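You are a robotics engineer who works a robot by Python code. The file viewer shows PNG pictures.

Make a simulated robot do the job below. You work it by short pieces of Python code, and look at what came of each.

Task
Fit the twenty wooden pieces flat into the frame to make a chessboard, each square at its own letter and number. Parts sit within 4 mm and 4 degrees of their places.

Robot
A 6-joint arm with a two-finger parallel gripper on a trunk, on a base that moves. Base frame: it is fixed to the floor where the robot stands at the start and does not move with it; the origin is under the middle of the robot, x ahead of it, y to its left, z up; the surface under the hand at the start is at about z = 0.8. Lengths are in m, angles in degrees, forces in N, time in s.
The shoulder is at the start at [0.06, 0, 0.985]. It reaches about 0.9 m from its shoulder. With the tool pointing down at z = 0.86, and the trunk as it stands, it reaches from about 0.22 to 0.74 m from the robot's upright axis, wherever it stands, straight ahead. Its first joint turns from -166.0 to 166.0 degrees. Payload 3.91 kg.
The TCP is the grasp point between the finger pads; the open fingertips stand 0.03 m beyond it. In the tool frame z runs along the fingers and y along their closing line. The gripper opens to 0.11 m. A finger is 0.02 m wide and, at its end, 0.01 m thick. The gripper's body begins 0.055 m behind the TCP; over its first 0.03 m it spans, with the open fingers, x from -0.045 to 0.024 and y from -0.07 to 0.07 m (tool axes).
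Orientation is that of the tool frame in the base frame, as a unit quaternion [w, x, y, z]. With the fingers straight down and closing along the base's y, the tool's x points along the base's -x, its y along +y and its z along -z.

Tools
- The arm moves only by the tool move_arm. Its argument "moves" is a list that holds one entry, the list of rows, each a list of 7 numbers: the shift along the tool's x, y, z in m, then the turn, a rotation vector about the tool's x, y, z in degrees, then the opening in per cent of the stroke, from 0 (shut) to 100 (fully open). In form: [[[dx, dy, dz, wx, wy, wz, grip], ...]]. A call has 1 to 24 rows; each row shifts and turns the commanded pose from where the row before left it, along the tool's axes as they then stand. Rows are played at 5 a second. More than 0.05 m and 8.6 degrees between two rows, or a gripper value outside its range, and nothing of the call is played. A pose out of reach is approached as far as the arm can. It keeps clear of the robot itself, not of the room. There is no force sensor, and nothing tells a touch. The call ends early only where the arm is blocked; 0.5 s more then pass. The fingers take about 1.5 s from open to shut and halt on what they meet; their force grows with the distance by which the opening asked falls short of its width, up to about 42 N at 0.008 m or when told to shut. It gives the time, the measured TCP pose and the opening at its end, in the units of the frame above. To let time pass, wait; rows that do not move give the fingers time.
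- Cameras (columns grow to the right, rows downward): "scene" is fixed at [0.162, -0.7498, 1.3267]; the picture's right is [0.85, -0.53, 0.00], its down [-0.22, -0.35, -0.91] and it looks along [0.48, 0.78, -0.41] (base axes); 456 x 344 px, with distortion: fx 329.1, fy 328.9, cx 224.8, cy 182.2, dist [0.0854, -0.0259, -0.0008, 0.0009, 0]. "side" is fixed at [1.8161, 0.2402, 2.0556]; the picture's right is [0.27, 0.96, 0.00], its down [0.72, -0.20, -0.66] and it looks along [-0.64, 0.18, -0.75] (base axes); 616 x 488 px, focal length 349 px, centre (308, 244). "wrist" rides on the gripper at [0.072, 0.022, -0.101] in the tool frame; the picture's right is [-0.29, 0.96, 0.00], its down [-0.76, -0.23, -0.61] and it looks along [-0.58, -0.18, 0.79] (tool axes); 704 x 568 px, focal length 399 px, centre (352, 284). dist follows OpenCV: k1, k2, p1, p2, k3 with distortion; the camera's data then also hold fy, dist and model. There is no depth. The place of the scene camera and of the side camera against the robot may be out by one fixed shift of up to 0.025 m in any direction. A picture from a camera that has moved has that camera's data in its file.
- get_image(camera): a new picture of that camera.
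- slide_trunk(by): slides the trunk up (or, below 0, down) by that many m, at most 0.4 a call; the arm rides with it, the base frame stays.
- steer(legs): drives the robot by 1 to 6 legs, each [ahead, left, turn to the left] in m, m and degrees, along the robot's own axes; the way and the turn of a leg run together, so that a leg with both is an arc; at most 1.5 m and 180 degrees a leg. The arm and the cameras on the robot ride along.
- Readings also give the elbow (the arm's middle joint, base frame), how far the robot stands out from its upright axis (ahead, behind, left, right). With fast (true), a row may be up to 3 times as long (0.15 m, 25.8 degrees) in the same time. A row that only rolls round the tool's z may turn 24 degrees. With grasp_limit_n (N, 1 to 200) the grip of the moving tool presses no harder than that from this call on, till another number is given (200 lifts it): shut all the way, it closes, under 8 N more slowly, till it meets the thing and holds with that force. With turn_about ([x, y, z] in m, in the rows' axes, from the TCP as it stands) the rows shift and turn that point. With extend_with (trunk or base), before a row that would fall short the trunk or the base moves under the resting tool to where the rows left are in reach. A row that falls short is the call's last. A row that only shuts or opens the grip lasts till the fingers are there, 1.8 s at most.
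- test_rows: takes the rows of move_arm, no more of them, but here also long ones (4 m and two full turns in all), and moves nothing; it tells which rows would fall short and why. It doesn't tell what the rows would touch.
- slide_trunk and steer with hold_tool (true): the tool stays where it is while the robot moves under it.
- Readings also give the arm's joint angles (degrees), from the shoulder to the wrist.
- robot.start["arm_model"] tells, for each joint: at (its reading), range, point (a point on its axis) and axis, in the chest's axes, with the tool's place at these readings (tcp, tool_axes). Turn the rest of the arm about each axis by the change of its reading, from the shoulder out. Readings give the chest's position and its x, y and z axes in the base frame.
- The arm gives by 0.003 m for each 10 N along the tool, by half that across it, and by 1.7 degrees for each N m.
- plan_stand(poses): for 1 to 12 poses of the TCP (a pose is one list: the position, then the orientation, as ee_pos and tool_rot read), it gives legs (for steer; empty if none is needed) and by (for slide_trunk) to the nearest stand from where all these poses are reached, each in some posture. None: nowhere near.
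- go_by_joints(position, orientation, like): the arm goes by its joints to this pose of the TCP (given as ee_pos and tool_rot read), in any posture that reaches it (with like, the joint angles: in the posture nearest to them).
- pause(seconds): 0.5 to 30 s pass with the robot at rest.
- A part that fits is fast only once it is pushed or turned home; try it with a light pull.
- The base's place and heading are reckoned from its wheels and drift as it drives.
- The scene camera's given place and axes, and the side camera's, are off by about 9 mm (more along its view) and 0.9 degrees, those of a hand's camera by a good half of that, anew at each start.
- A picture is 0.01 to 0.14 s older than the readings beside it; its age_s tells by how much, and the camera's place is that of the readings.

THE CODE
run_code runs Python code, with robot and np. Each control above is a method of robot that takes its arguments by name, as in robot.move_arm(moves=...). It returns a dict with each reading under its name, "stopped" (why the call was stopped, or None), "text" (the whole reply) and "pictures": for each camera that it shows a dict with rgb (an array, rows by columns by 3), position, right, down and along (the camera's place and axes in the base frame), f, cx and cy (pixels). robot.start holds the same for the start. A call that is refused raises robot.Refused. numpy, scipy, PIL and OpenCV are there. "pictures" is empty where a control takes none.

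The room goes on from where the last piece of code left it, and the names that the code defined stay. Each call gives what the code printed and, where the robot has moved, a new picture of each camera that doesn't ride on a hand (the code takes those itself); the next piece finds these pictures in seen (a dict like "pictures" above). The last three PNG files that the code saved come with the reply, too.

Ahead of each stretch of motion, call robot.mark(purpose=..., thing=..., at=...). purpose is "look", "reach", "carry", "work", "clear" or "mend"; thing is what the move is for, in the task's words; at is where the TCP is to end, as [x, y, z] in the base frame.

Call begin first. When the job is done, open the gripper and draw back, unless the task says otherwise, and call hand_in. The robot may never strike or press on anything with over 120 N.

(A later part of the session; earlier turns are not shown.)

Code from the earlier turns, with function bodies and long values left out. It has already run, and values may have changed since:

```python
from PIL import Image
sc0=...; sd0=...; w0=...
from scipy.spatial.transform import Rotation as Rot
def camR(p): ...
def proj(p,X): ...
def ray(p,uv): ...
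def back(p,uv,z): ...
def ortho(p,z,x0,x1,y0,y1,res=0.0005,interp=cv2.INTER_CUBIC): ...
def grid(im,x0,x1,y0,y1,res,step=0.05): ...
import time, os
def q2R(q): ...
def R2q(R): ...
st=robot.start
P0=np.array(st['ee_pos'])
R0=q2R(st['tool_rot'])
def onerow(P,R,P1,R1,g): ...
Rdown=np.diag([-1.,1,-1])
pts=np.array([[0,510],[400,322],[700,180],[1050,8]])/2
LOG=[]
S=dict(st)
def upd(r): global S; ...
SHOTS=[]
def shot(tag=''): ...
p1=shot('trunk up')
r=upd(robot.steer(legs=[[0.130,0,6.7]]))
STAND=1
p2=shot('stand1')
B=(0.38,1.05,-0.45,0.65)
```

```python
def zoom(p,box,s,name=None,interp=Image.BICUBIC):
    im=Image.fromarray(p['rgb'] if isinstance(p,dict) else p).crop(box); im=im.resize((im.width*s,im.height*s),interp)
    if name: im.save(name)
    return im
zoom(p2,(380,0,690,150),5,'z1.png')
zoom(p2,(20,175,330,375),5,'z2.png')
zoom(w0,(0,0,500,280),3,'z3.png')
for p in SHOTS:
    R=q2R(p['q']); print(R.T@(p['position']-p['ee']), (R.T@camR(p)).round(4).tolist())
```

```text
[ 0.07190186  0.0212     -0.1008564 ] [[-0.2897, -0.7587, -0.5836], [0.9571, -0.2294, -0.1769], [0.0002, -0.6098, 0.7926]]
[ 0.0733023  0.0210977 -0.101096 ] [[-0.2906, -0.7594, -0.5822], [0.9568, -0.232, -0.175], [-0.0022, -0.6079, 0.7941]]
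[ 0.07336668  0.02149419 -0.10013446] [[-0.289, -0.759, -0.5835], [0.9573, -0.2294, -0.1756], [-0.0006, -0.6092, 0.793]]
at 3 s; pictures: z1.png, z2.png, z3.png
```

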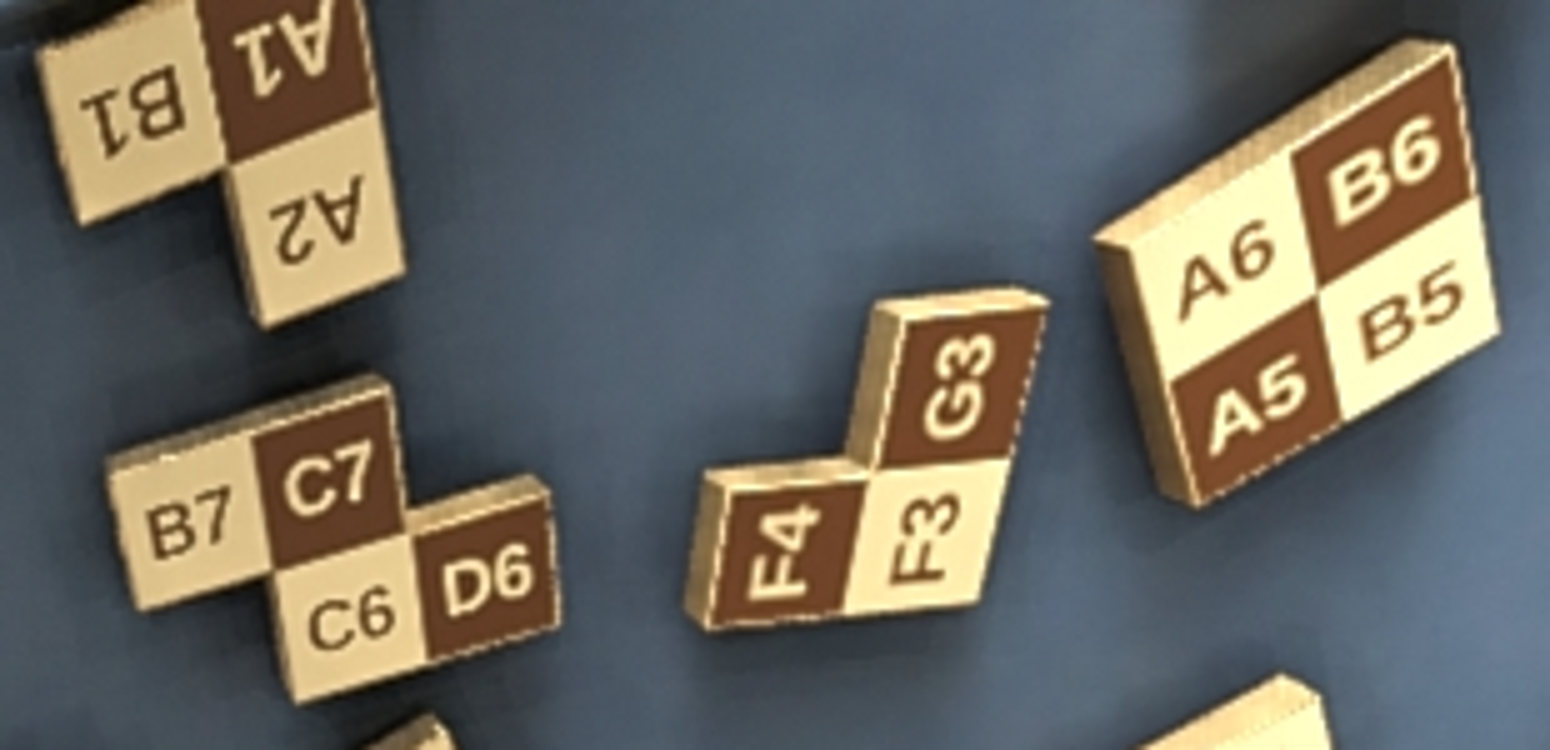

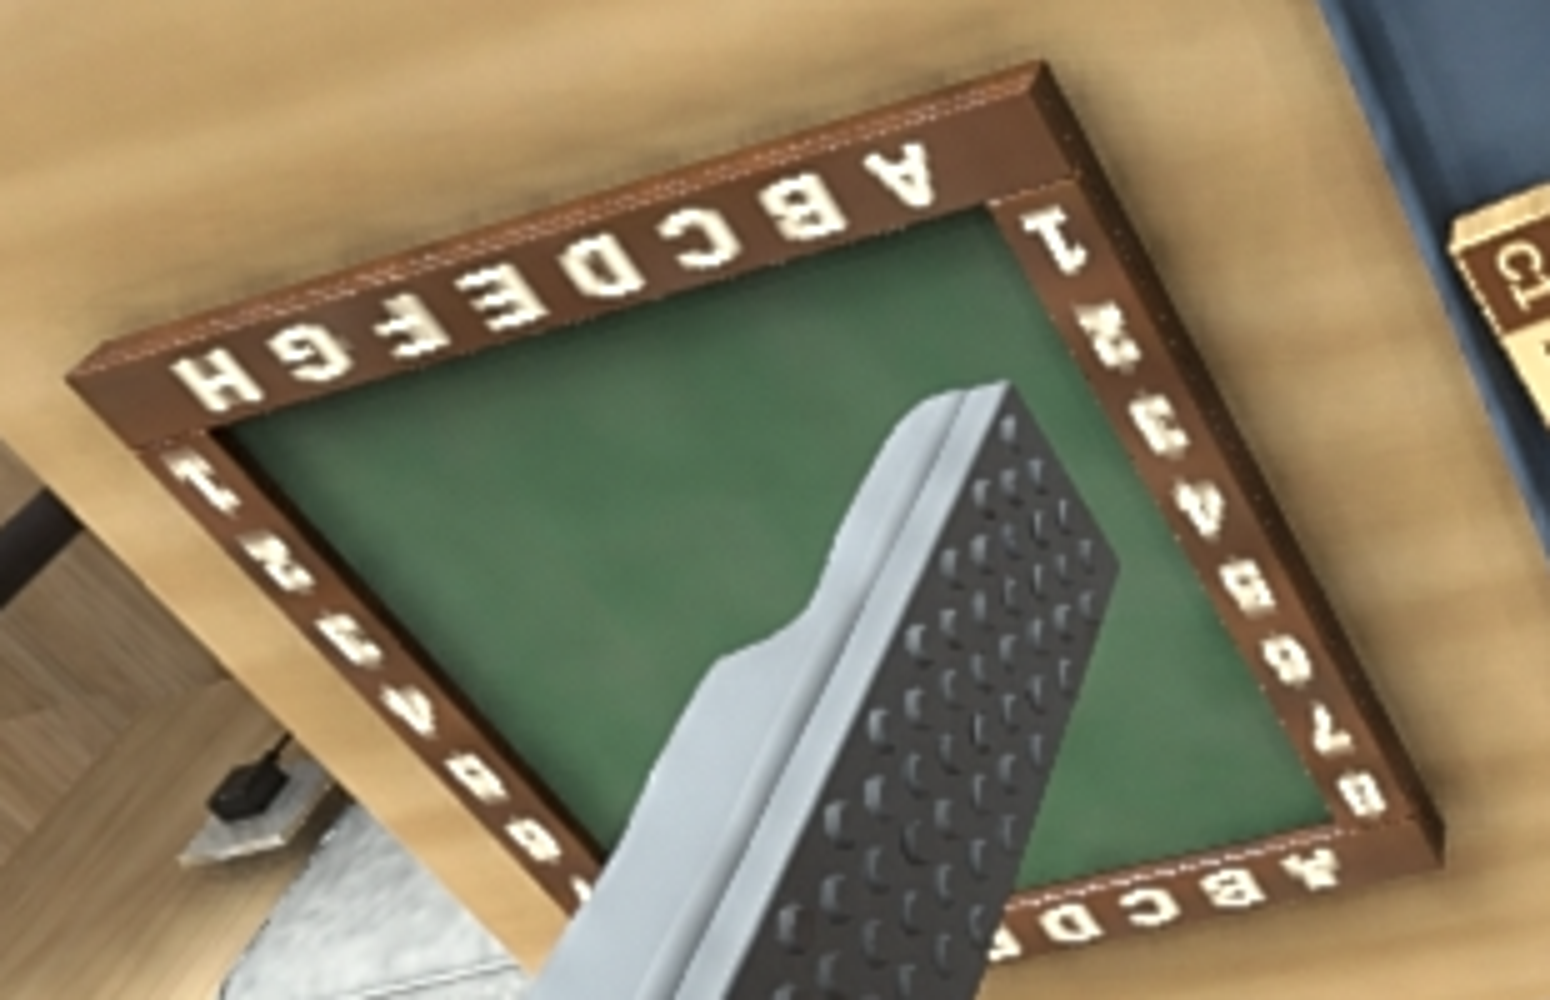

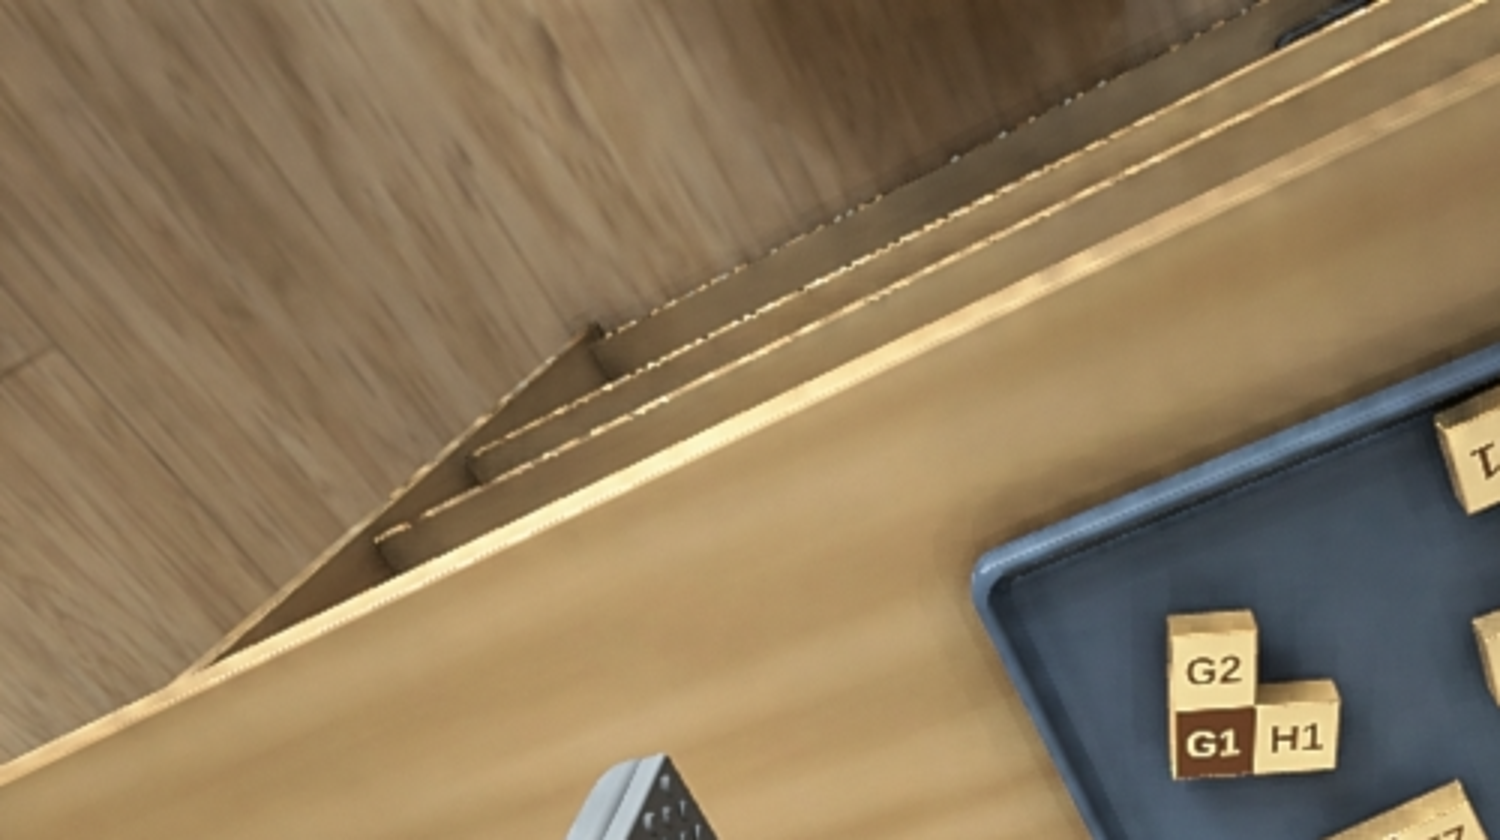

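```python
from scipy.optimize import least_squares
from scipy.ndimage import map_coordinates, gaussian_filter
A=0.030
o1={'A1 B1 A2':[(686,751),(727,745),(679,711)],'G1 H1 G2':[(879,636),(838,628),(870,677)],'B7 C7 C6 D6':[(720,637),(678,642),(673,600),(631,606)],
'E7 F7 E6':[(814,525),(773,536),(803,484)],'C1 D1 E1':[(905,451),(896,410),(886,369)],'A3 A4':[(821,375),(818,333)],'B2 C2 B3':[(816,191),(858,194),(819,149)],
'C3 D3 D2':[(714,190),(680,165),(705,131)],'B4 C4 D4 C5':[(690,279),(663,313),(637,347),(697,340)],'H5 H6 H7':[(621,456),(638,495),(655,534)],
'F3 F4 G3':[(499,594),(542,597),(496,636)],'D7 D8 E8':[(528,207),(554,242),(520,266)],'A7 A8 B8 C8':[(421,480),(381,497),(365,457),(347,419)],
'A5 A6 B5 B6':[(410,616),(427,655),(372,634),(389,673)]}
o2={'F1 F2 E2':[(388,190),(375,227),(411,240)],'G5 G4 H4':[(262,110),(253,152),(293,160)],'F6 F5 G6':[(118,60),(91,94),(147,86)],
'G8 F8 H8 G7':[(152,270),(143,226),(160,310),(112,278)],'D5 E5 E4 E3':[(165,484),(204,474),(211,513),(218,553)],'H2 H3':[(322,540),(283,540)]}
def Rz(a): c,s=np.cos(a),np.sin(a); return np.array([[c,-s,0],[s,c,0],[0,0,1.]])
def T(R=np.eye(3),t=(0,0,0)):
    M=np.eye(4);M[:3,:3]=R;M[:3,3]=t;return M
def app(M,X): return np.asarray(X)@M[:3,:3].T+M[:3,3]
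inv=np.linalg.inv
def yaw(M): return np.arctan2(M[1,0],M[0,0])
PC={}
ZT=0.823
def mk(lbl,xy):
    L=lbl.split(); cells=[(ord(l[0])-65,int(l[1])-1) for l in L]
    c=(np.array(cells)+.5)*A; cen=c.mean(0); a=c-cen; b=xy-xy.mean(0)
    th=np.arctan2((a[:,0]*b[:,1]-a[:,1]*b[:,0]).sum(),(a*b).sum())
    M=T(Rz(th),[*xy.mean(0),ZT]); res=np.abs(app(M,np.c_[a,np.zeros(len(a))])[:,:2]-xy).max()
    PC[L[0]]=dict(name=L[0],labels=L,cells=cells,cen=cen,M=M,state='tray'); return res
for k,v in o1.items():
    v=np.array(v,float); xy=np.c_[1.05-v[:,1]*.0007,.65-v[:,0]*.0007]; xy=p2['position'][:2]+(xy-p2['position'][:2])*(1.2775-ZT)/(1.2775-.826)
    print(k,round(mk(k,xy)*1e3,1),end='; ')
for k,v in o2.items():
    v=np.array(v,float); xy=np.c_[.95-v[:,1]*.0008+.007,.6-v[:,0]*.0008+.023]
    print(k,round(mk(k,xy)*1e3,1),end='; ')
allc=sorted(c for p in PC.values() for c in p['cells']); print(len(set(allc)))
import glob
print(glob.glob('/usr/share/fonts/**/*.ttf',recursive=True)[:20])
# frame corners by hand (zoomed picture z2)
fz=lambda u,v:(20+u/5-.5,175+v/5-.5)
for nm,uv in dict(outA1top=(1033,88),outA1bot=(1044,60),outH1top=(66,377),outH1bot=(102,343),outA8top=(1443,866),outA8bot=(1446,825),inA1=(986,204),inH1top=(205,432),inH1bot=(232,427),inA8bot=(1330,820),inA8top=(1336,833)).items():
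    print(nm,[back(p2,[fz(*uv)],z)[0,:2].round(4).tolist() for z in (0.80,0.81,0.82)])
```

```text
A1 B1 A2 0.7; G1 H1 G2 0.5; B7 C7 C6 D6 0.3; E7 F7 E6 0.1; C1 D1 E1 0.3; A3 A4 0.2; B2 C2 B3 0.2; C3 D3 D2 0.2; B4 C4 D4 C5 0.5; H5 H6 H7 0.0; F3 F4 G3 0.2; D7 D8 E8 0.5; A7 A8 B8 C8 0.5; A5 A6 B5 B6 0.5; F1 F2 E2 1.0; G5 G4 H4 2.8; F6 F5 G6 1.9; G8 F8 H8 G7 5.1; D5 E5 E4 E3 2.2; H2 H3 0.6; 64
[]
outA1top [[0.6736, -0.1008], [0.6697, -0.0966], [0.6658, -0.0925]]
outA1bot [[0.6669, -0.0953], [0.6631, -0.0912], [0.6593, -0.0872]]
outH1top [[0.7096, -0.4033], [0.7049, -0.3928], [0.7002, -0.3823]]
outH1bot [[0.7012, -0.3859], [0.6967, -0.3758], [0.6922, -0.3657]]
outA8top [[0.9715, -0.0661], [0.9614, -0.0627], [0.9512, -0.0593]]
outA8bot [[0.9523, -0.0603], [0.9425, -0.057], [0.9328, -0.0537]]
inA1 [[0.703, -0.1252], [0.6985, -0.1206], [0.694, -0.1159]]
inH1top [[0.7335, -0.3759], [0.7284, -0.366], [0.7232, -0.3561]]
inH1bot [[0.7333, -0.3672], [0.7282, -0.3575], [0.723, -0.3477]]
inA8bot [[0.9432, -0.0983], [0.9336, -0.0942], [0.924, -0.0901]]
inA8top [[0.9495, -0.098], [0.9398, -0.0939], [0.9301, -0.0899]]
at 3 s; pictures: none, as the robot has not moved
```

```python
TH=np.radians(6.8)
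U=np.array([np.cos(TH),np.sin(TH)]); V=np.array([-np.sin(TH),np.cos(TH)])
FR=dict(M=T(Rz(TH-np.pi/2),[0.8285,-0.2245,0.828]))   # board centre, x east, y north, z=0 at seated tops
def goalM(k,F=None):
    F=FR['M'] if F is None else F
    return F@T(t=[*(PC[k]['cen']-4*A),0])
def Ry(a): c,s=np.cos(a),np.sin(a); return np.array([[c,0,s],[0,1,0],[-s,0,c]])
def grips(k):
    p=PC[k]; cs=set(p['cells']); out=[]
    for ax in (0,1):   # closing axis
        lines=sorted({c[1-ax] for c in cs}); runs={}
        for l in lines:
            r=sorted(c[ax] for c in cs if c[1-ax]==l); runs[l]=(r[0],r[-1])
        cand=[([l],l+.5) for l in lines]+[([l,l+1],l+1.) for l in lines if runs.get(l+1)==runs[l]]
        for ls,pos in cand:
            a,b=runs[ls[0]]; c=np.zeros(2); c[ax]=(a+b+1)/2*A; c[1-ax]=pos*A
            nb=[((q,l) if ax==0 else (l,q)) for l in ls for q in (a-1,b+1)]
            out.append(dict(ax=ax,c=c-p['cen'],w=(b-a+1)*A,nb=nb,id='%s@%g'%('EW' if ax==0 else 'NS',pos+.5)))
    return out
def gripT(g,flip,tilt,depth=0.006,shift=0.):
    # pose of the fingertip point in the piece's frame; tilt>0 leans the fingers towards tool -x
    y=np.array([1.,0,0]) if g['ax']==0 else np.array([0,1.,0]); y=y*(-1 if flip else 1)
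    z=np.array([0,0,-1.]); x=np.cross(y,z); R=np.c_[x,y,z]@Ry(-np.radians(tilt))
    tip=np.r_[g['c'],-depth+0.01*abs(np.sin(np.radians(tilt)))]+x*shift
    return T(R,tip-R[:,2]*0.03)
def boxdist(pts,k):
    p=PC[k]; q=app(inv(p['M']),np.c_[pts,np.full(len(pts),ZT)])[:,:2]+p['cen']
    c=(np.array(p['cells'])+.5)*A
    d=np.maximum(np.abs(q[:,None]-c[None])-A/2,0); return np.linalg.norm(d,axis=2).min()
tray_in=np.array([[0.528,-0.020],[0.985,0.030],[0.93,0.565],[0.472,0.517]])
def raildist(pts):
    d=[]
    for i in range(4):
        a,b=tray_in[i],tray_in[(i+1)%4]; t=(b-a)/np.linalg.norm(b-a); n=np.array([-t[1],t[0]]); d.append(((pts-a)@n).min())
    return min(d)
def fingerpts(G,w,op=0.014):
    xs=np.linspace(-.011,.011,6); ys=np.linspace((w+op)/2,(w+op)/2+.011,4)
    P=np.array([[x,s*y,0.03] for x in xs for y in ys for s in(-1,1)]); return app(G,P)[:,:2]
UB=0.148; VS=np.arange(-0.36,0.441,0.02); LMAX=0.687
def reach(G):
    wr=G[:3,3]-G[:3,2]*0.205; du=wr[:2]@U-UB-0.06; dv=wr[:2]@V-VS
    az=np.arctan2(dv,du)+TH; psi=np.arctan2(G[1,1],G[0,1])-np.pi/2
    j7=np.degrees((az-psi+np.pi)%(2*np.pi)-np.pi)
    return (np.hypot(du,dv)<LMAX)&(np.abs(j7)<160),j7
OPT={}
for k,p in PC.items():
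    OPT[k]=[]
    for g in grips(k):
        G=p['M']@gripT(g,0,0); fp=fingerpts(G,g['w'])
        g['block']={j for j in PC if j!=k and boxdist(fp,j)<0.003}; g['rail']=raildist(fp)
        for flip in(0,1):
            for tilt in (0,5,10,15,20,-5,-10,-15,-20):
                Gp=gripT(g,flip,tilt); a,ja=reach(p['M']@Gp); b,jb=reach(goalM(k)@Gp)
                if a.any() and b.any(): OPT[k].append(dict(g=g,flip=flip,tilt=tilt,pick=a,place=b,ja=ja,jb=jb))
    print(k,p['labels'],'u,v %.3f %.3f'%(p['M'][:2,3]@U,p['M'][:2,3]@V),'turn %.0f'%np.degrees(yaw(inv(p['M'])@goalM(k))))
    for gid in dict.fromkeys(o['g']['id'] for o in OPT[k]):
        os_=[o for o in OPT[k] if o['g']['id']==gid]; o=min(os_,key=lambda o:abs(o['tilt'])); g=o['g']
        print('    ',gid,int(g['w']*1e3),'tilt',o['tilt'],'pick %.2f..%.2f'%(VS[o['pick']].min(),VS[o['pick']].max()),'place %.2f..%.2f'%(VS[o['place']].min(),VS[o['place']].max()),g['block'] or '','rail %.3f'%g['rail'] if g['rail']<0.005 else '')
```

```text
A1 ['A1', 'B1', 'A2'] u,v 0.551 0.098 turn -3
     EW@1 60 tilt 0 pick -0.36..0.44 place -0.04..0.24  rail 0.003
     EW@2 30 tilt 0 pick -0.36..0.44 place -0.02..0.24  
     NS@1 60 tilt 0 pick -0.36..0.44 place -0.36..0.24 {'B7'} rail -0.018
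     NS@2 30 tilt 0 pick -0.36..0.44 place -0.36..0.24  rail -0.016
G1 ['G1', 'H1', 'G2'] u,v 0.599 -0.025 turn -161
     EW@1 60 tilt 0 pick -0.36..0.44 place -0.22..0.06  
     EW@2 30 tilt 0 pick -0.36..0.44 place -0.20..0.06  
     NS@7 60 tilt 0 pick -0.36..0.44 place -0.36..0.06  
     NS@8 30 tilt 0 pick -0.36..0.44 place -0.36..0.06  
B7 ['B7', 'C7', 'C6', 'D6'] u,v 0.633 0.103 turn 180
     EW@6 60 tilt 0 pick -0.36..0.44 place -0.06..-0.04  
     EW@7 60 tilt 0 pick -0.36..0.44 place -0.36..-0.10  
     NS@2 30 tilt 0 pick -0.36..0.44 place -0.36..-0.08  
     NS@3 60 tilt 0 pick -0.36..0.44 place -0.36..-0.06 {'H5', 'A1'} 
     NS@4 30 tilt 0 pick -0.36..0.44 place -0.36..-0.04 {'H5'} 
E7 ['E7', 'F7', 'E6'] u,v 0.697 0.010 turn 172
     EW@6 30 tilt 0 pick -0.36..0.44 place -0.10..-0.08  
     EW@7 60 tilt 0 pick -0.36..0.44 place -0.36..-0.18  
     NS@5 60 tilt 0 pick -0.36..0.44 place -0.36..-0.12  
     NS@6 30 tilt 0 pick -0.36..0.44 place -0.36..-0.20  
C1 ['C1', 'D1', 'E1'] u,v 0.762 -0.068 turn -96
     EW@1 90 tilt 0 pick -0.36..0.32 place -0.12..0.18  rail -0.002
     NS@3 30 tilt 0 pick -0.36..0.36 place -0.36..0.20  rail -0.021
     NS@4 30 tilt 0 pick -0.36..0.32 place -0.36..0.18  rail -0.018
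     NS@5 30 tilt 0 pick -0.36..0.28 place -0.36..0.14 {'A3'} rail -0.014
     NS@3.5 30 tilt 0 pick -0.36..0.34 place -0.36..0.18  rail -0.019
     NS@4.5 30 tilt 0 pick -0.36..0.30 place -0.36..0.16 {'A3'} rail -0.016
A3 ['A3', 'A4'] u,v 0.808 -0.020 turn 3
     EW@3 30 tilt 0 pick -0.36..0.34 place 0.00..0.20 {'C1'} 
     EW@4 30 tilt 0 pick -0.32..0.28 place 0.00..0.16  
     EW@3.5 30 tilt 0 pick -0.34..0.30 place 0.00..0.18 {'C1'} 
     NS@1 60 tilt 0 pick -0.34..0.30 place -0.36..0.18  
B2 ['B2', 'C2', 'B3'] u,v 0.930 -0.042 turn 11
     EW@2 60 tilt -10 pick -0.18..-0.16 place -0.08..0.22  rail -0.008
     EW@3 30 tilt 15 pick -0.08..0.04 place -0.36..0.24  
C3 ['C3', 'D3', 'D2'] u,v 0.952 0.048 turn -137
     EW@3 60 tilt 20 pick -0.02..0.22 place -0.06..-0.02  rail 0.002
     NS@3 30 tilt 15 pick -0.08..0.08 place -0.36..0.20  
B4 ['B4', 'C4', 'D4', 'C5'] u,v 0.844 0.081 turn 135
     EW@4 90 tilt 0 pick -0.16..0.32 place -0.06..0.10  
     EW@5 30 tilt 0 pick -0.22..0.36 place -0.04..0.04  
     NS@2 30 tilt 0 pick -0.10..0.24 place -0.36..0.12  
     NS@3 60 tilt 0 pick -0.18..0.34 place -0.36..0.06  
     NS@4 30 tilt 0 pick -0.18..0.38 place -0.36..0.06  
H5 ['H5', 'H6', 'H7'] u,v 0.724 0.119 turn 163
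     EW@5 30 tilt 0 pick -0.28..0.44 place -0.20..-0.10  
     EW@6 30 tilt 0 pick -0.32..0.44 place -0.18..-0.16  
     EW@7 30 tilt 0 pick -0.36..0.44 place -0.36..-0.26  
     EW@5.5 30 tilt 0 pick -0.30..0.44 place -0.20..-0.14  
     EW@6.5 30 tilt 0 pick -0.34..0.44 place -0.36..-0.20  
     NS@8 90 tilt 0 pick -0.32..0.44 place -0.36..-0.16 {'B7'} 
F3 ['F3', 'F4', 'G3'] u,v 0.655 0.217 turn 101
     EW@3 60 tilt 0 pick -0.28..0.44 place -0.18..0.02  
     EW@4 30 tilt 0 pick -0.32..0.44 place -0.14..0.00  
     NS@6 60 tilt 0 pick -0.30..0.12 place -0.36..0.02  
     NS@7 30 tilt 0 pick -0.30..0.16 place -0.36..0.02 {'A5'} 
D7 ['D7', 'D8', 'E8'] u,v 0.912 0.171 turn 150
     NS@4 60 tilt -15 pick 0.16..0.28 place -0.36..-0.26  
A7 ['A7', 'A8', 'B8', 'C8'] u,v 0.768 0.298 turn -107
     EW@7 30 tilt 0 pick -0.14..0.44 place -0.36..-0.04  
     EW@8 90 tilt 5 pick -0.08..0.44 place -0.36..-0.12  
     NS@1 60 tilt 0 pick -0.12..0.44 place -0.32..-0.12  
A5 ['A5', 'A6', 'B5', 'B6'] u,v 0.639 0.299 turn 162
     EW@5 60 tilt 0 pick -0.20..0.44 place 0.00..0.08  
     EW@6 60 tilt 0 pick -0.24..0.44 place 0.00..0.02 {'F3'} 
     EW@5.5 60 tilt 0 pick -0.22..0.44 place 0.00..0.06  
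     NS@1 60 tilt 0 pick -0.24..0.44 place -0.36..0.08  
     NS@2 60 tilt 0 pick -0.22..0.44 place -0.36..0.04  
     NS@1.5 60 tilt 0 pick -0.22..0.44 place -0.36..0.06  
F1 ['F1', 'F2', 'E2'] u,v 0.813 0.215 turn -153
     EW@1 30 tilt 0 pick -0.06..0.44 place -0.18..0.12  
     EW@2 60 tilt 0 pick -0.12..0.44 place -0.16..0.10  
     NS@5 30 tilt 0 pick -0.14..0.44 place -0.36..0.12  
     NS@6 60 tilt 0 pick -0.08..0.44 place -0.36..0.10  
G5 ['G5', 'G4', 'H4'] u,v 0.887 0.305 turn 19
     EW@4 60 tilt 0 pick 0.16..0.28 place -0.20..-0.04  
     EW@5 30 tilt -5 pick 0.24..0.30 place -0.18..-0.04  
     NS@7 60 tilt 0 pick 0.30..0.32 place -0.36..-0.06  
     NS@8 30 tilt 0 pick 0.12..0.44 place -0.36..-0.06  
F6 ['F6', 'F5', 'G6'] u,v 0.949 0.419 turn 45
     EW@5 30 tilt -20 pick 0.40..0.44 place -0.16..0.06  rail -0.020
     NS@7 30 tilt -20 pick 0.24..0.44 place -0.36..-0.22  
G8 ['G8', 'F8', 'H8', 'G7'] u,v 0.795 0.418 turn 85
     EW@7 30 tilt 0 pick 0.10..0.44 place -0.36..-0.22  rail -0.001
     EW@8 90 tilt 5 pick 0.08..0.44 place -0.36..-0.26  
     NS@7 60 tilt 0 pick 0.08..0.14 place -0.36..-0.30  rail -0.021
D5 ['D5', 'E5', 'E4', 'E3'] u,v 0.603 0.395 turn -4
     EW@3 30 tilt 0 pick -0.20..0.22 place -0.12..0.08  
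     EW@4 30 tilt 0 pick -0.18..0.20 place -0.12..0.04  
     EW@5 60 tilt 0 pick -0.14..0.20 place -0.10..0.00  rail 0.003
     EW@3.5 30 tilt 0 pick -0.18..0.20 place -0.12..0.06  
     NS@4 30 tilt 0 pick -0.12..0.44 place -0.36..0.02  
     NS@5 90 tilt 0 pick -0.18..0.44 place -0.36..0.04  rail 0.004
H2 ['H2', 'H3'] u,v 0.566 0.316 turn -83
     EW@2 30 tilt 0 pick -0.28..0.44 place -0.22..0.02  rail 0.003
     EW@3 30 tilt 0 pick -0.24..0.44 place -0.22..-0.02 {'A5'} 
     EW@2.5 30 tilt 0 pick -0.26..0.44 place -0.22..0.00 {'A5'} rail 0.005
     NS@8 60 tilt 0 pick -0.26..0.44 place -0.36..0.00
at 3 s; pictures: none, as the robot has not moved
```

```python
import random,math
NV=len(VS); DV=np.abs(VS[:,None]-VS[None]); DC=np.where(DV>1e-6,0.6+3*DV,0)
owner={c:k for k,p in PC.items() for c in p['cells']}
def build_opts():
    for k in OPT:
        for o in OPT[k]:
            g=o['g']; o['nbp']={owner[c] for c in g['nb'] if c in owner}; o['rim']=any(c not in owner for c in g['nb'])
            c=0.06*abs(o['tilt'])+(0.2 if o['tilt'] else 0)+(3 if g['rail']<0.002 else 0)+15*np.linalg.norm(g['c'])+(0.3 if g['w']>0.07 else 0)+(0.1 if o['rim'] else 0)
            pa=np.where(o['pick'],(np.abs(o['ja'])/180)**2*0.6,1e3); pb=np.where(o['place'],(np.abs(o['jb'])/180)**2*0.6,1e3)
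            Mx=pa[:,None]+DC+pb[None]+np.abs(o['ja'][:,None]-o['jb'][None])/180*0.5+c   # pick stand -> place stand
            o['C']=Mx
build_opts()
cache={}
def step(k,placed):
    rel=REL[k]&placed; key=(k,rel)
    if key not in cache:
        best=np.full((NV,NV),1e3); arg=np.zeros((NV,NV),int)
        for i,o in enumerate(OPT[k]):
            if not o['g']['block']<=rel: continue
            n=len(o['nbp']&rel)
            C=o['C']+((2.0+0.2*abs(o['tilt'])) if n else 0); m=C<best; best[m]=C[m]; arg[m]=i
        X=DC[:,:,None]+best[None]; cache[key]=(X.min(1),X.argmin(1),arg)
    return cache[key]
def mkrel(): return {k:frozenset().union(*[o['nbp']|o['g']['block'] for o in OPT[k]]) for k in OPT}
REL=mkrel()
def evalo(order,v0,done=frozenset(),detail=False):
    c=np.where(np.arange(NV)==np.argmin(np.abs(VS-v0)),0,1e3); placed=frozenset(done); tr=[]
    for k in order:
        X=c[:,None]+step(k,placed)[0]
        if detail: tr.append((k,placed,X.argmin(0)))
        c=X.min(0); placed=placed|{k}
    if not detail: return c.min()
    j=c.argmin(); out=[]
    for k,pl,am in tr[::-1]:
        i=am[j]; _,pk,arg=step(k,pl); m=pk[i,j]; o=OPT[k][arg[m,j]]
        out.append((k,o['g']['id'],int(o['g']['w']*1e3),o['flip'],o['tilt'],round(VS[m],2),round(VS[j],2),int(o['ja'][m]),int(o['jb'][j]),'DROP' if o['nbp']&pl else '', 'rail' if o['g']['rail']<.002 else '')); j=i
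    return out[::-1]
def anneal(order,v0,done=frozenset(),n=20000,fix=0,seed=0):
    rnd=random.Random(seed); cur=list(order); cc=evalo(cur,v0,done); best=(cc,cur)
    for it in range(n):
        Tm=1.0*(0.03)**(it/n); o=list(cur); i=rnd.randrange(fix,len(o)); j=rnd.randrange(fix,len(o))
        if rnd.random()<.7: o.insert(j,o.pop(i))
        else: o[i],o[j]=o[j],o[i]
        c=evalo(o,v0,done)
        if c<cc or rnd.random()<math.exp((cc-c)/Tm): cur,cc=o,c
        if cc<best[0]: best=(cc,cur)
    return best
t0=time.time()
res=[anneal(list(PC),0.0,seed=s,n=15000) for s in range(3)]
print(time.time()-t0,[r[0] for r in res])
for b in sorted(res)[:2]:
    print(b[0])
    for l in evalo(b[1],0.0,detail=True): print(*l)
```

```text
11.01699709892273 [np.float64(42.61326323070158), np.float64(42.59733197432275), np.float64(42.57957316839984)]
42.57957316839984
A5 NS@1.5 60 0 0 0.0 0.0 -72 69  
H2 NS@8 60 0 0 0.0 0.0 48 51  
F1 NS@6 60 0 0 0.0 0.0 -43 53  
B2 EW@3 30 1 15 0.0 0.0 8 -27  
A1 EW@1 60 1 0 0.24 0.24 -26 -44  
F6 NS@7 30 1 20 0.24 -0.22 -36 -112  
C1 NS@4 30 0 0 -0.22 0.12 9 48  rail
G8 EW@8 90 1 15 0.12 -0.14 115 -22  
E7 NS@5 60 0 0 -0.14 -0.14 -82 73  
A3 EW@4 30 1 0 -0.14 -0.14 13 -7  
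D5 EW@4 30 1 0 -0.14 -0.14 49 -18  
A7 EW@7 30 1 0 -0.14 -0.14 -69 -6  
B4 NS@3 60 1 0 -0.14 -0.14 63 -103  
H5 EW@5 30 0 0 -0.14 -0.14 9 154  
G1 NS@7 60 0 0 -0.14 0.02 -55 50  
G5 EW@4 60 1 15 0.02 0.02 45 -40  
C3 NS@3 30 0 15 0.02 0.16 -48 55 DROP 
D7 NS@4 60 1 15 0.16 -0.26 64 -98  
F3 NS@6 60 1 0 -0.26 -0.26 57 -100 DROP 
B7 NS@3 60 0 0 -0.26 -0.26 -49 88 DROP 
42.59733197432275
B2 EW@3 30 1 15 0.0 0.0 8 -27  
A5 NS@1.5 60 0 0 0.0 0.0 -72 69  
H2 NS@8 60 0 0 0.0 0.0 48 51  
A1 EW@1 60 1 0 0.24 0.24 -26 -44  
F6 NS@7 30 1 20 0.24 -0.22 -36 -112  
E7 NS@5 60 0 0 -0.22 -0.22 -74 79  
C1 NS@4 30 0 0 -0.22 0.12 9 48  rail
G8 EW@8 90 1 15 0.12 -0.14 115 -22  
H5 EW@5 30 0 0 -0.14 -0.14 9 154  
A7 EW@7 30 1 0 -0.14 -0.14 -69 -6  
D5 EW@4 30 1 0 -0.14 -0.14 49 -18  
A3 EW@4 30 1 0 -0.14 -0.14 13 -7  
G1 NS@7 60 0 0 -0.14 0.02 -55 50  
B4 NS@3 60 1 0 0.02 0.02 49 -116  
F1 NS@6 60 0 0 0.02 0.02 -45 52  
G5 EW@4 60 1 15 0.02 0.02 45 -40  
C3 NS@3 30 0 15 0.02 0.16 -48 55 DROP 
D7 NS@4 60 1 15 0.16 -0.26 64 -98  
F3 NS@6 60 1 0 -0.26 -0.26 57 -100 DROP 
B7 NS@3 60 0 0 -0.26 -0.26 -49 88 DROP
at 3 s; pictures: none, as the robot has not moved
```

```python
from scipy.spatial.transform import Slerp
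CMD=T(Rz(np.radians(6.75))@Rdown,[0.563,0.084,1.177]); GRIP=100.
p2['cmd']=CMD.copy(); w0['cmd']=T(Rdown,[0.4413,0.0240,1.0868]); p1['cmd']=T(Rdown,[0.4413,0.0240,1.1770])
_shot=shot
def shot(tag=''):
    p=_shot(tag); p['cmd']=CMD.copy(); p['gcmd']=GRIP; p['held']=HELD; p['states']={k:q['state'] for k,q in PC.items()}; return p
HELD=None
def psi(M): return np.arctan2(M[1,1],M[0,1])-np.pi/2
def wrap(a): return (a+np.pi)%(2*np.pi)-np.pi
def shoulder():
    x,y,h=S['robot x, y, heading']; h=np.radians(h); return np.array([x+.06*np.cos(h),y+.06*np.sin(h)])
def j7of(M):
    w=M[:2,3]-M[:2,2]*0.205-shoulder(); return wrap(np.arctan2(w[1],w[0])-psi(M))
def az(M):
    w=M[:2,3]-M[:2,2]*0.205-shoulder(); return np.arctan2(w[1],w[0])
def curve(M0,M1,up0=0.,up1=0.,n=200):
    # dense path of the fingertip: Bezier that leaves upward by up0 and arrives from above by up1; yaw goes the way joint 6 allows
    a=app(M0,[0,0,.03]); b=app(M1,[0,0,.03]); s=np.linspace(0,1,n)[:,None]; e=np.array([0,0,1.])
    c1=a+e*up0 if up0 else a+(b-a)/3; c2=b+e*up1 if up1 else b-(b-a)/3
    P=(1-s)**3*a+3*(1-s)**2*s*c1+3*(1-s)*s**2*c2+s**3*b
    dpsi=(az(M1)-j7of(M1))-(az(M0)-j7of(M0)); ps0=psi(M0)
    L0=Rz(-ps0)@M0[:3,:3]; L1=Rz(-psi(M1))@M1[:3,:3]; sl=Slerp([0,1],Rot.from_matrix([L0,L1]))
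    w=s[:,0]; w=3*w**2-2*w**3 if (up0 or up1) else w
    Ls=sl(np.clip(w,0,1)).as_matrix(); out=[]
    for i in range(n):
        R=Rz(ps0+dpsi*w[i])@Ls[i]; out.append(T(R,P[i]-R[:,2]*.03))
    return out
def resample(path,vmax=0.045,wmax=8.2,ease=(1,1),nmin=1):
    d=[0]
    for a,b in zip(path[:-1],path[1:]):
        ang=np.degrees(np.linalg.norm(Rot.from_matrix(a[:3,:3].T@b[:3,:3]).as_rotvec()))
        d.append(d[-1]+max(np.linalg.norm(b[:3,3]-a[:3,3])/vmax,ang/wmax,1e-9))
    d=np.array(d); L=d[-1]
    for n in range(nmin,200):
        w=np.ones(n)
        if ease[0]: w=np.minimum(w,(np.arange(n)+1)*0.45)
        if ease[1]: w=np.minimum(w,(np.arange(n)[::-1]+.7)*0.4)
        if w.sum()>=L: break
    t=np.cumsum(w)/w.sum()*L; out=[]
    for x in t:
        i=min(np.searchsorted(d,x-1e-12),len(d)-1); i=max(i,1); f=np.clip((x-d[i-1])/(d[i]-d[i-1]),0,1); a,b=path[i-1],path[i]
        R=a[:3,:3]@Rot.from_rotvec(Rot.from_matrix(a[:3,:3].T@b[:3,:3]).as_rotvec()*f).as_matrix()
        out.append(T(R,a[:3,3]*(1-f)+b[:3,3]*f))
    return out
def rows_for(poses,grips):
    rows=[];M=CMD
    for N,g in zip(poses,grips): rows.append([float(x) for x in onerow(M[:3,3],M[:3,:3],N[:3,3],N[:3,:3],g)]); M=N
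    return rows
def play(poses,grip=None,test=True,**kw):
    global CMD,GRIP
    if grip is None: gs=[GRIP]*len(poses)
    elif np.isscalar(grip): gs=[grip]*len(poses)
    else: gs=list(grip)
    for i in range(0,len(poses),24):
        rows=rows_for(poses[i:i+24],gs[i:i+24])
        if test:
            t=robot.test_rows(moves=[rows])
            if 'every row' not in t['text']: raise RuntimeError(t['text'])
        r=upd(robot.move_arm(moves=[rows],**kw)); CMD=poses[i:i+24][-1].copy(); GRIP=gs[i:i+24][-1]
        LOG.append((CMD.copy(),r['ee_pos'],r['tool_rot'],r['grip_width'],STAND,r['joint angles'],r['chest position']))
        if r['stopped']: raise RuntimeError('stopped: '+r['text'])
    return r
def rep():
    R=q2R(S['tool_rot']); print('t',S['time'],'ee',S['ee_pos'],'ee-cmd mm',((np.array(S['ee_pos'])-CMD[:3,3])*1e3).round(1),'rot',np.degrees(Rot.from_matrix(R@CMD[:3,:3].T).as_rotvec()).round(2),'grip',S['grip_width'],'j',S['joint angles'],'chest',S['chest position'])
def pct(w): return float(np.clip(w/0.11*100,0,100))
def getg(k,gid): return [g for g in grips(k) if g['id']==gid][0]
def up(M,dz): N=M.copy(); N[2,3]+=dz; return N
k='A5'; g=getg(k,'NS@1.5'); Gp=gripT(g,0,0); H=up(PC[k]['M']@Gp,0.036)
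path=curve(CMD,H,0,0.10); poses=resample(path,ease=(1,1))
print(len(poses),[ (m[:3,3].round(2).tolist(),int(np.degrees(wrap(psi(m))))) for m in poses])
robot.mark(purpose='reach',thing='wooden piece A5-B6',at=H[:3,3].tolist())
for a,b,gr in [(0,70,100),(70,125,100),(125,200,pct(0.076))]:
    play(resample(path[max(a-1,0):b]),gr); rep(); p=shot('to A5'); zoom(p,(0,0,704,440),2,'s%d.png'%p['id'])
```

```text
16 [([0.56, 0.1, 1.16], 7), ([0.57, 0.13, 1.14], 12), ([0.57, 0.16, 1.11], 20), ([0.58, 0.18, 1.09], 28), ([0.58, 0.21, 1.08], 36), ([0.58, 0.23, 1.06], 44), ([0.58, 0.25, 1.05], 52), ([0.59, 0.26, 1.03], 60), ([0.59, 0.28, 1.02], 68), ([0.59, 0.3, 1.0], 76), ([0.59, 0.32, 0.99], 84), ([0.59, 0.33, 0.97], 93), ([0.6, 0.35, 0.95], 101), ([0.6, 0.36, 0.92], 109), ([0.6, 0.37, 0.9], 113), ([0.6, 0.37, 0.88], 114)]
t 5.1 ee [0.5792, 0.2067, 1.0759] ee-cmd mm [0.6 0.2 0.4] rot [-0.04 -0.25 -0.03] grip 0.1098 j [-19.2, 24.8, 0.0, 84.1, -0.1, 70.9, -10.5] chest [0.1283, 0.0085, 1.0741]
t 7.0 ee [0.5911, 0.3041, 0.9949] ee-cmd mm [-0.1 -1.6  0.2] rot [-0.15  0.18 -0.31] grip 0.1098 j [-28.9, 39.3, 0.0, 76.8, 0.0, 64.0, -44.3] chest [0.1285, 0.0088, 1.0741]
t 8.9 ee [0.5995, 0.3703, 0.883] ee-cmd mm [-0.1 -1.9  0. ] rot [-0.29  0.19  0.05] grip 0.076 j [-34.1, 55.9, 0.0, 68.6, -0.1, 55.7, -73.6] chest [0.1286, 0.009, 1.0741]
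at 9 s; pictures: scene, side, s3.png, s4.png, s5.png
```

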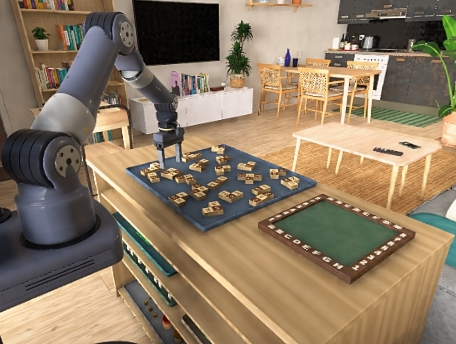

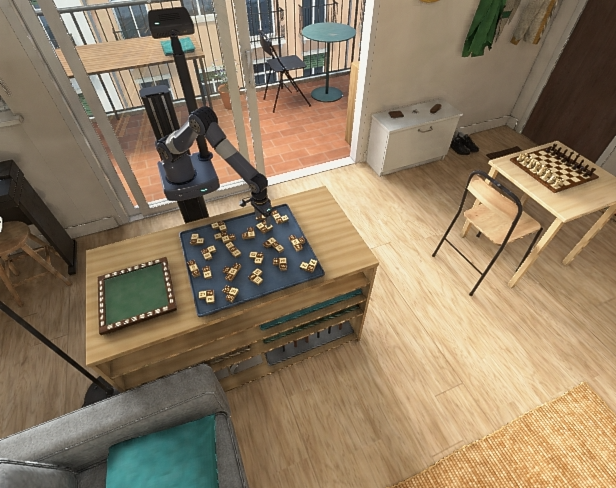

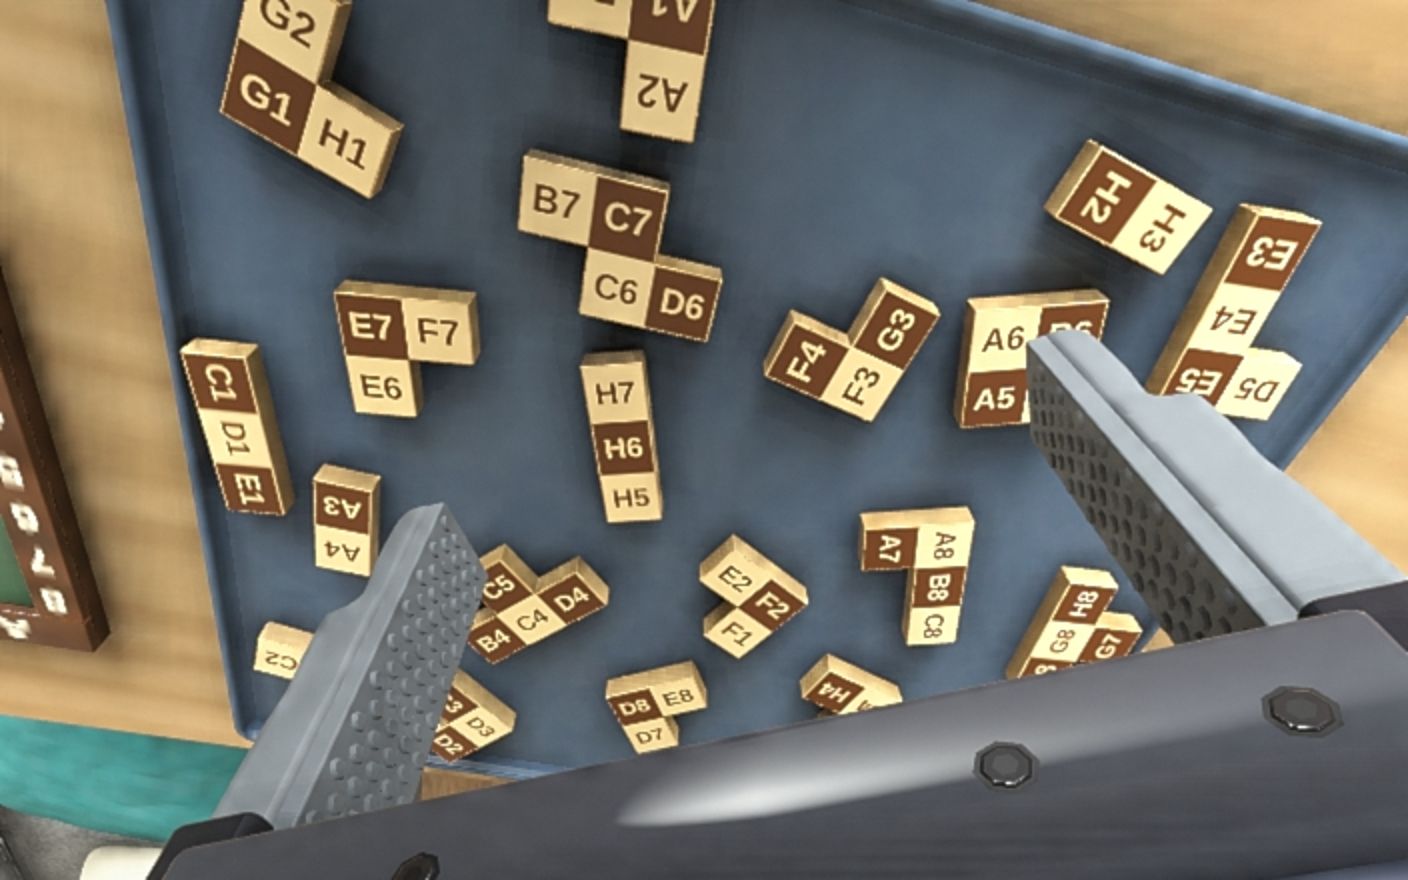

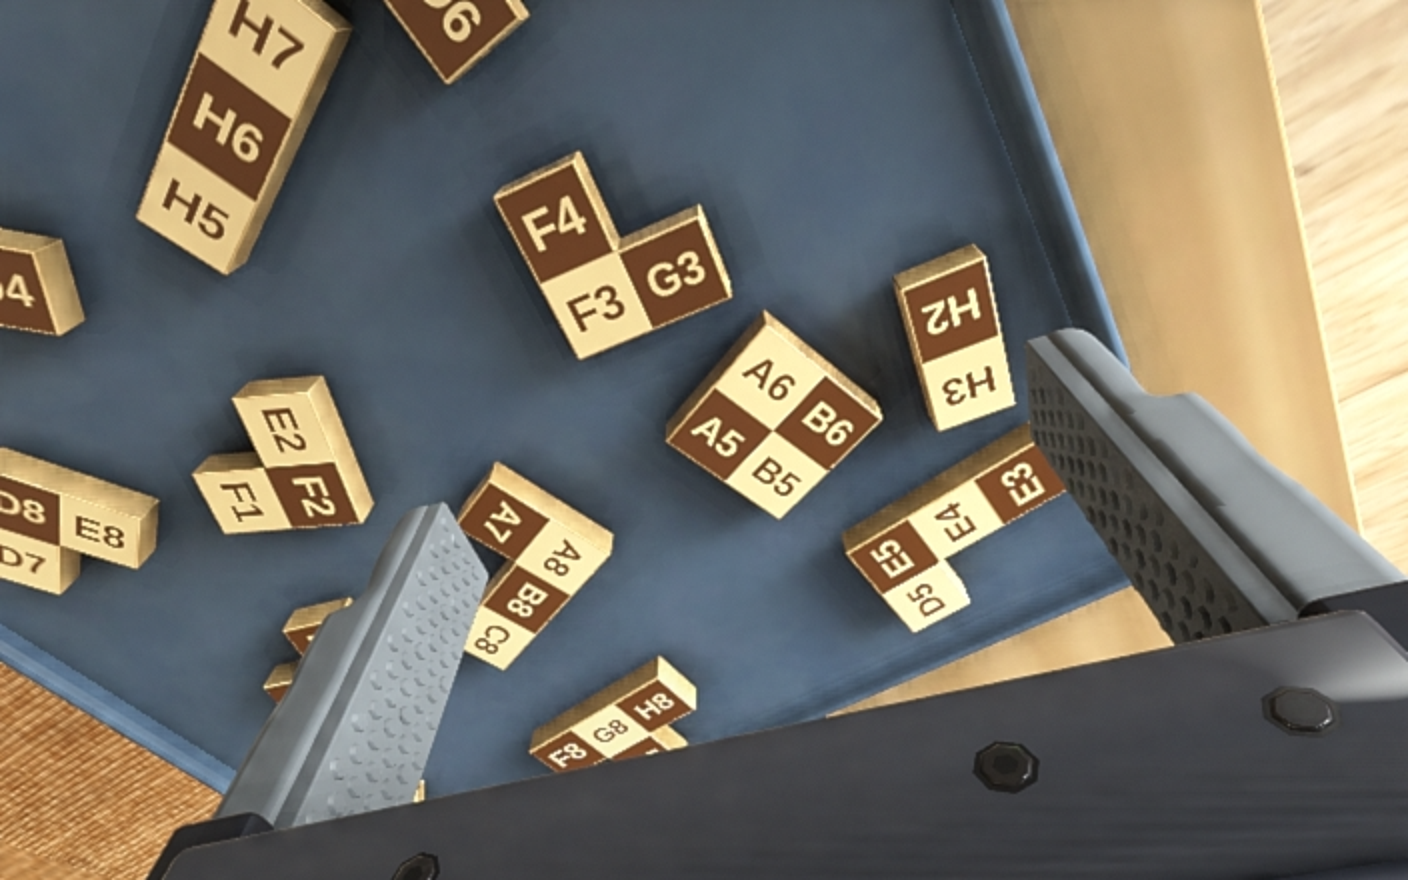

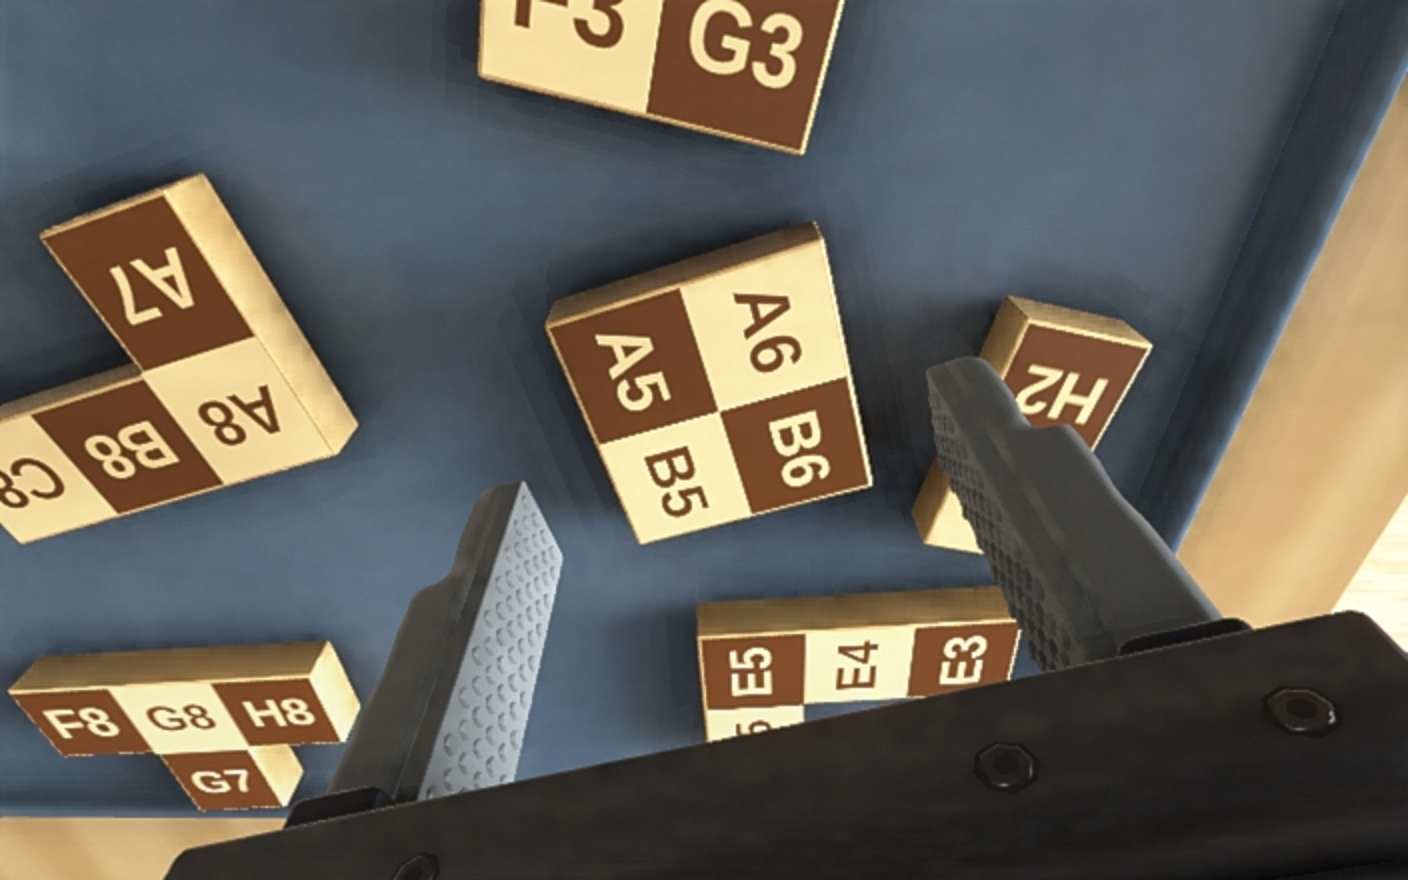

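```python
zoom(SHOTS[5],(255,95,455,285),7,'z1.png')
zoom(SHOTS[5],(225,0,435,90),7,'z2.png')
zoom(SHOTS[5],(0,80,200,280),6,'z3.png')
```

```text
at 9 s; pictures: z1.png, z2.png, z3.png
```

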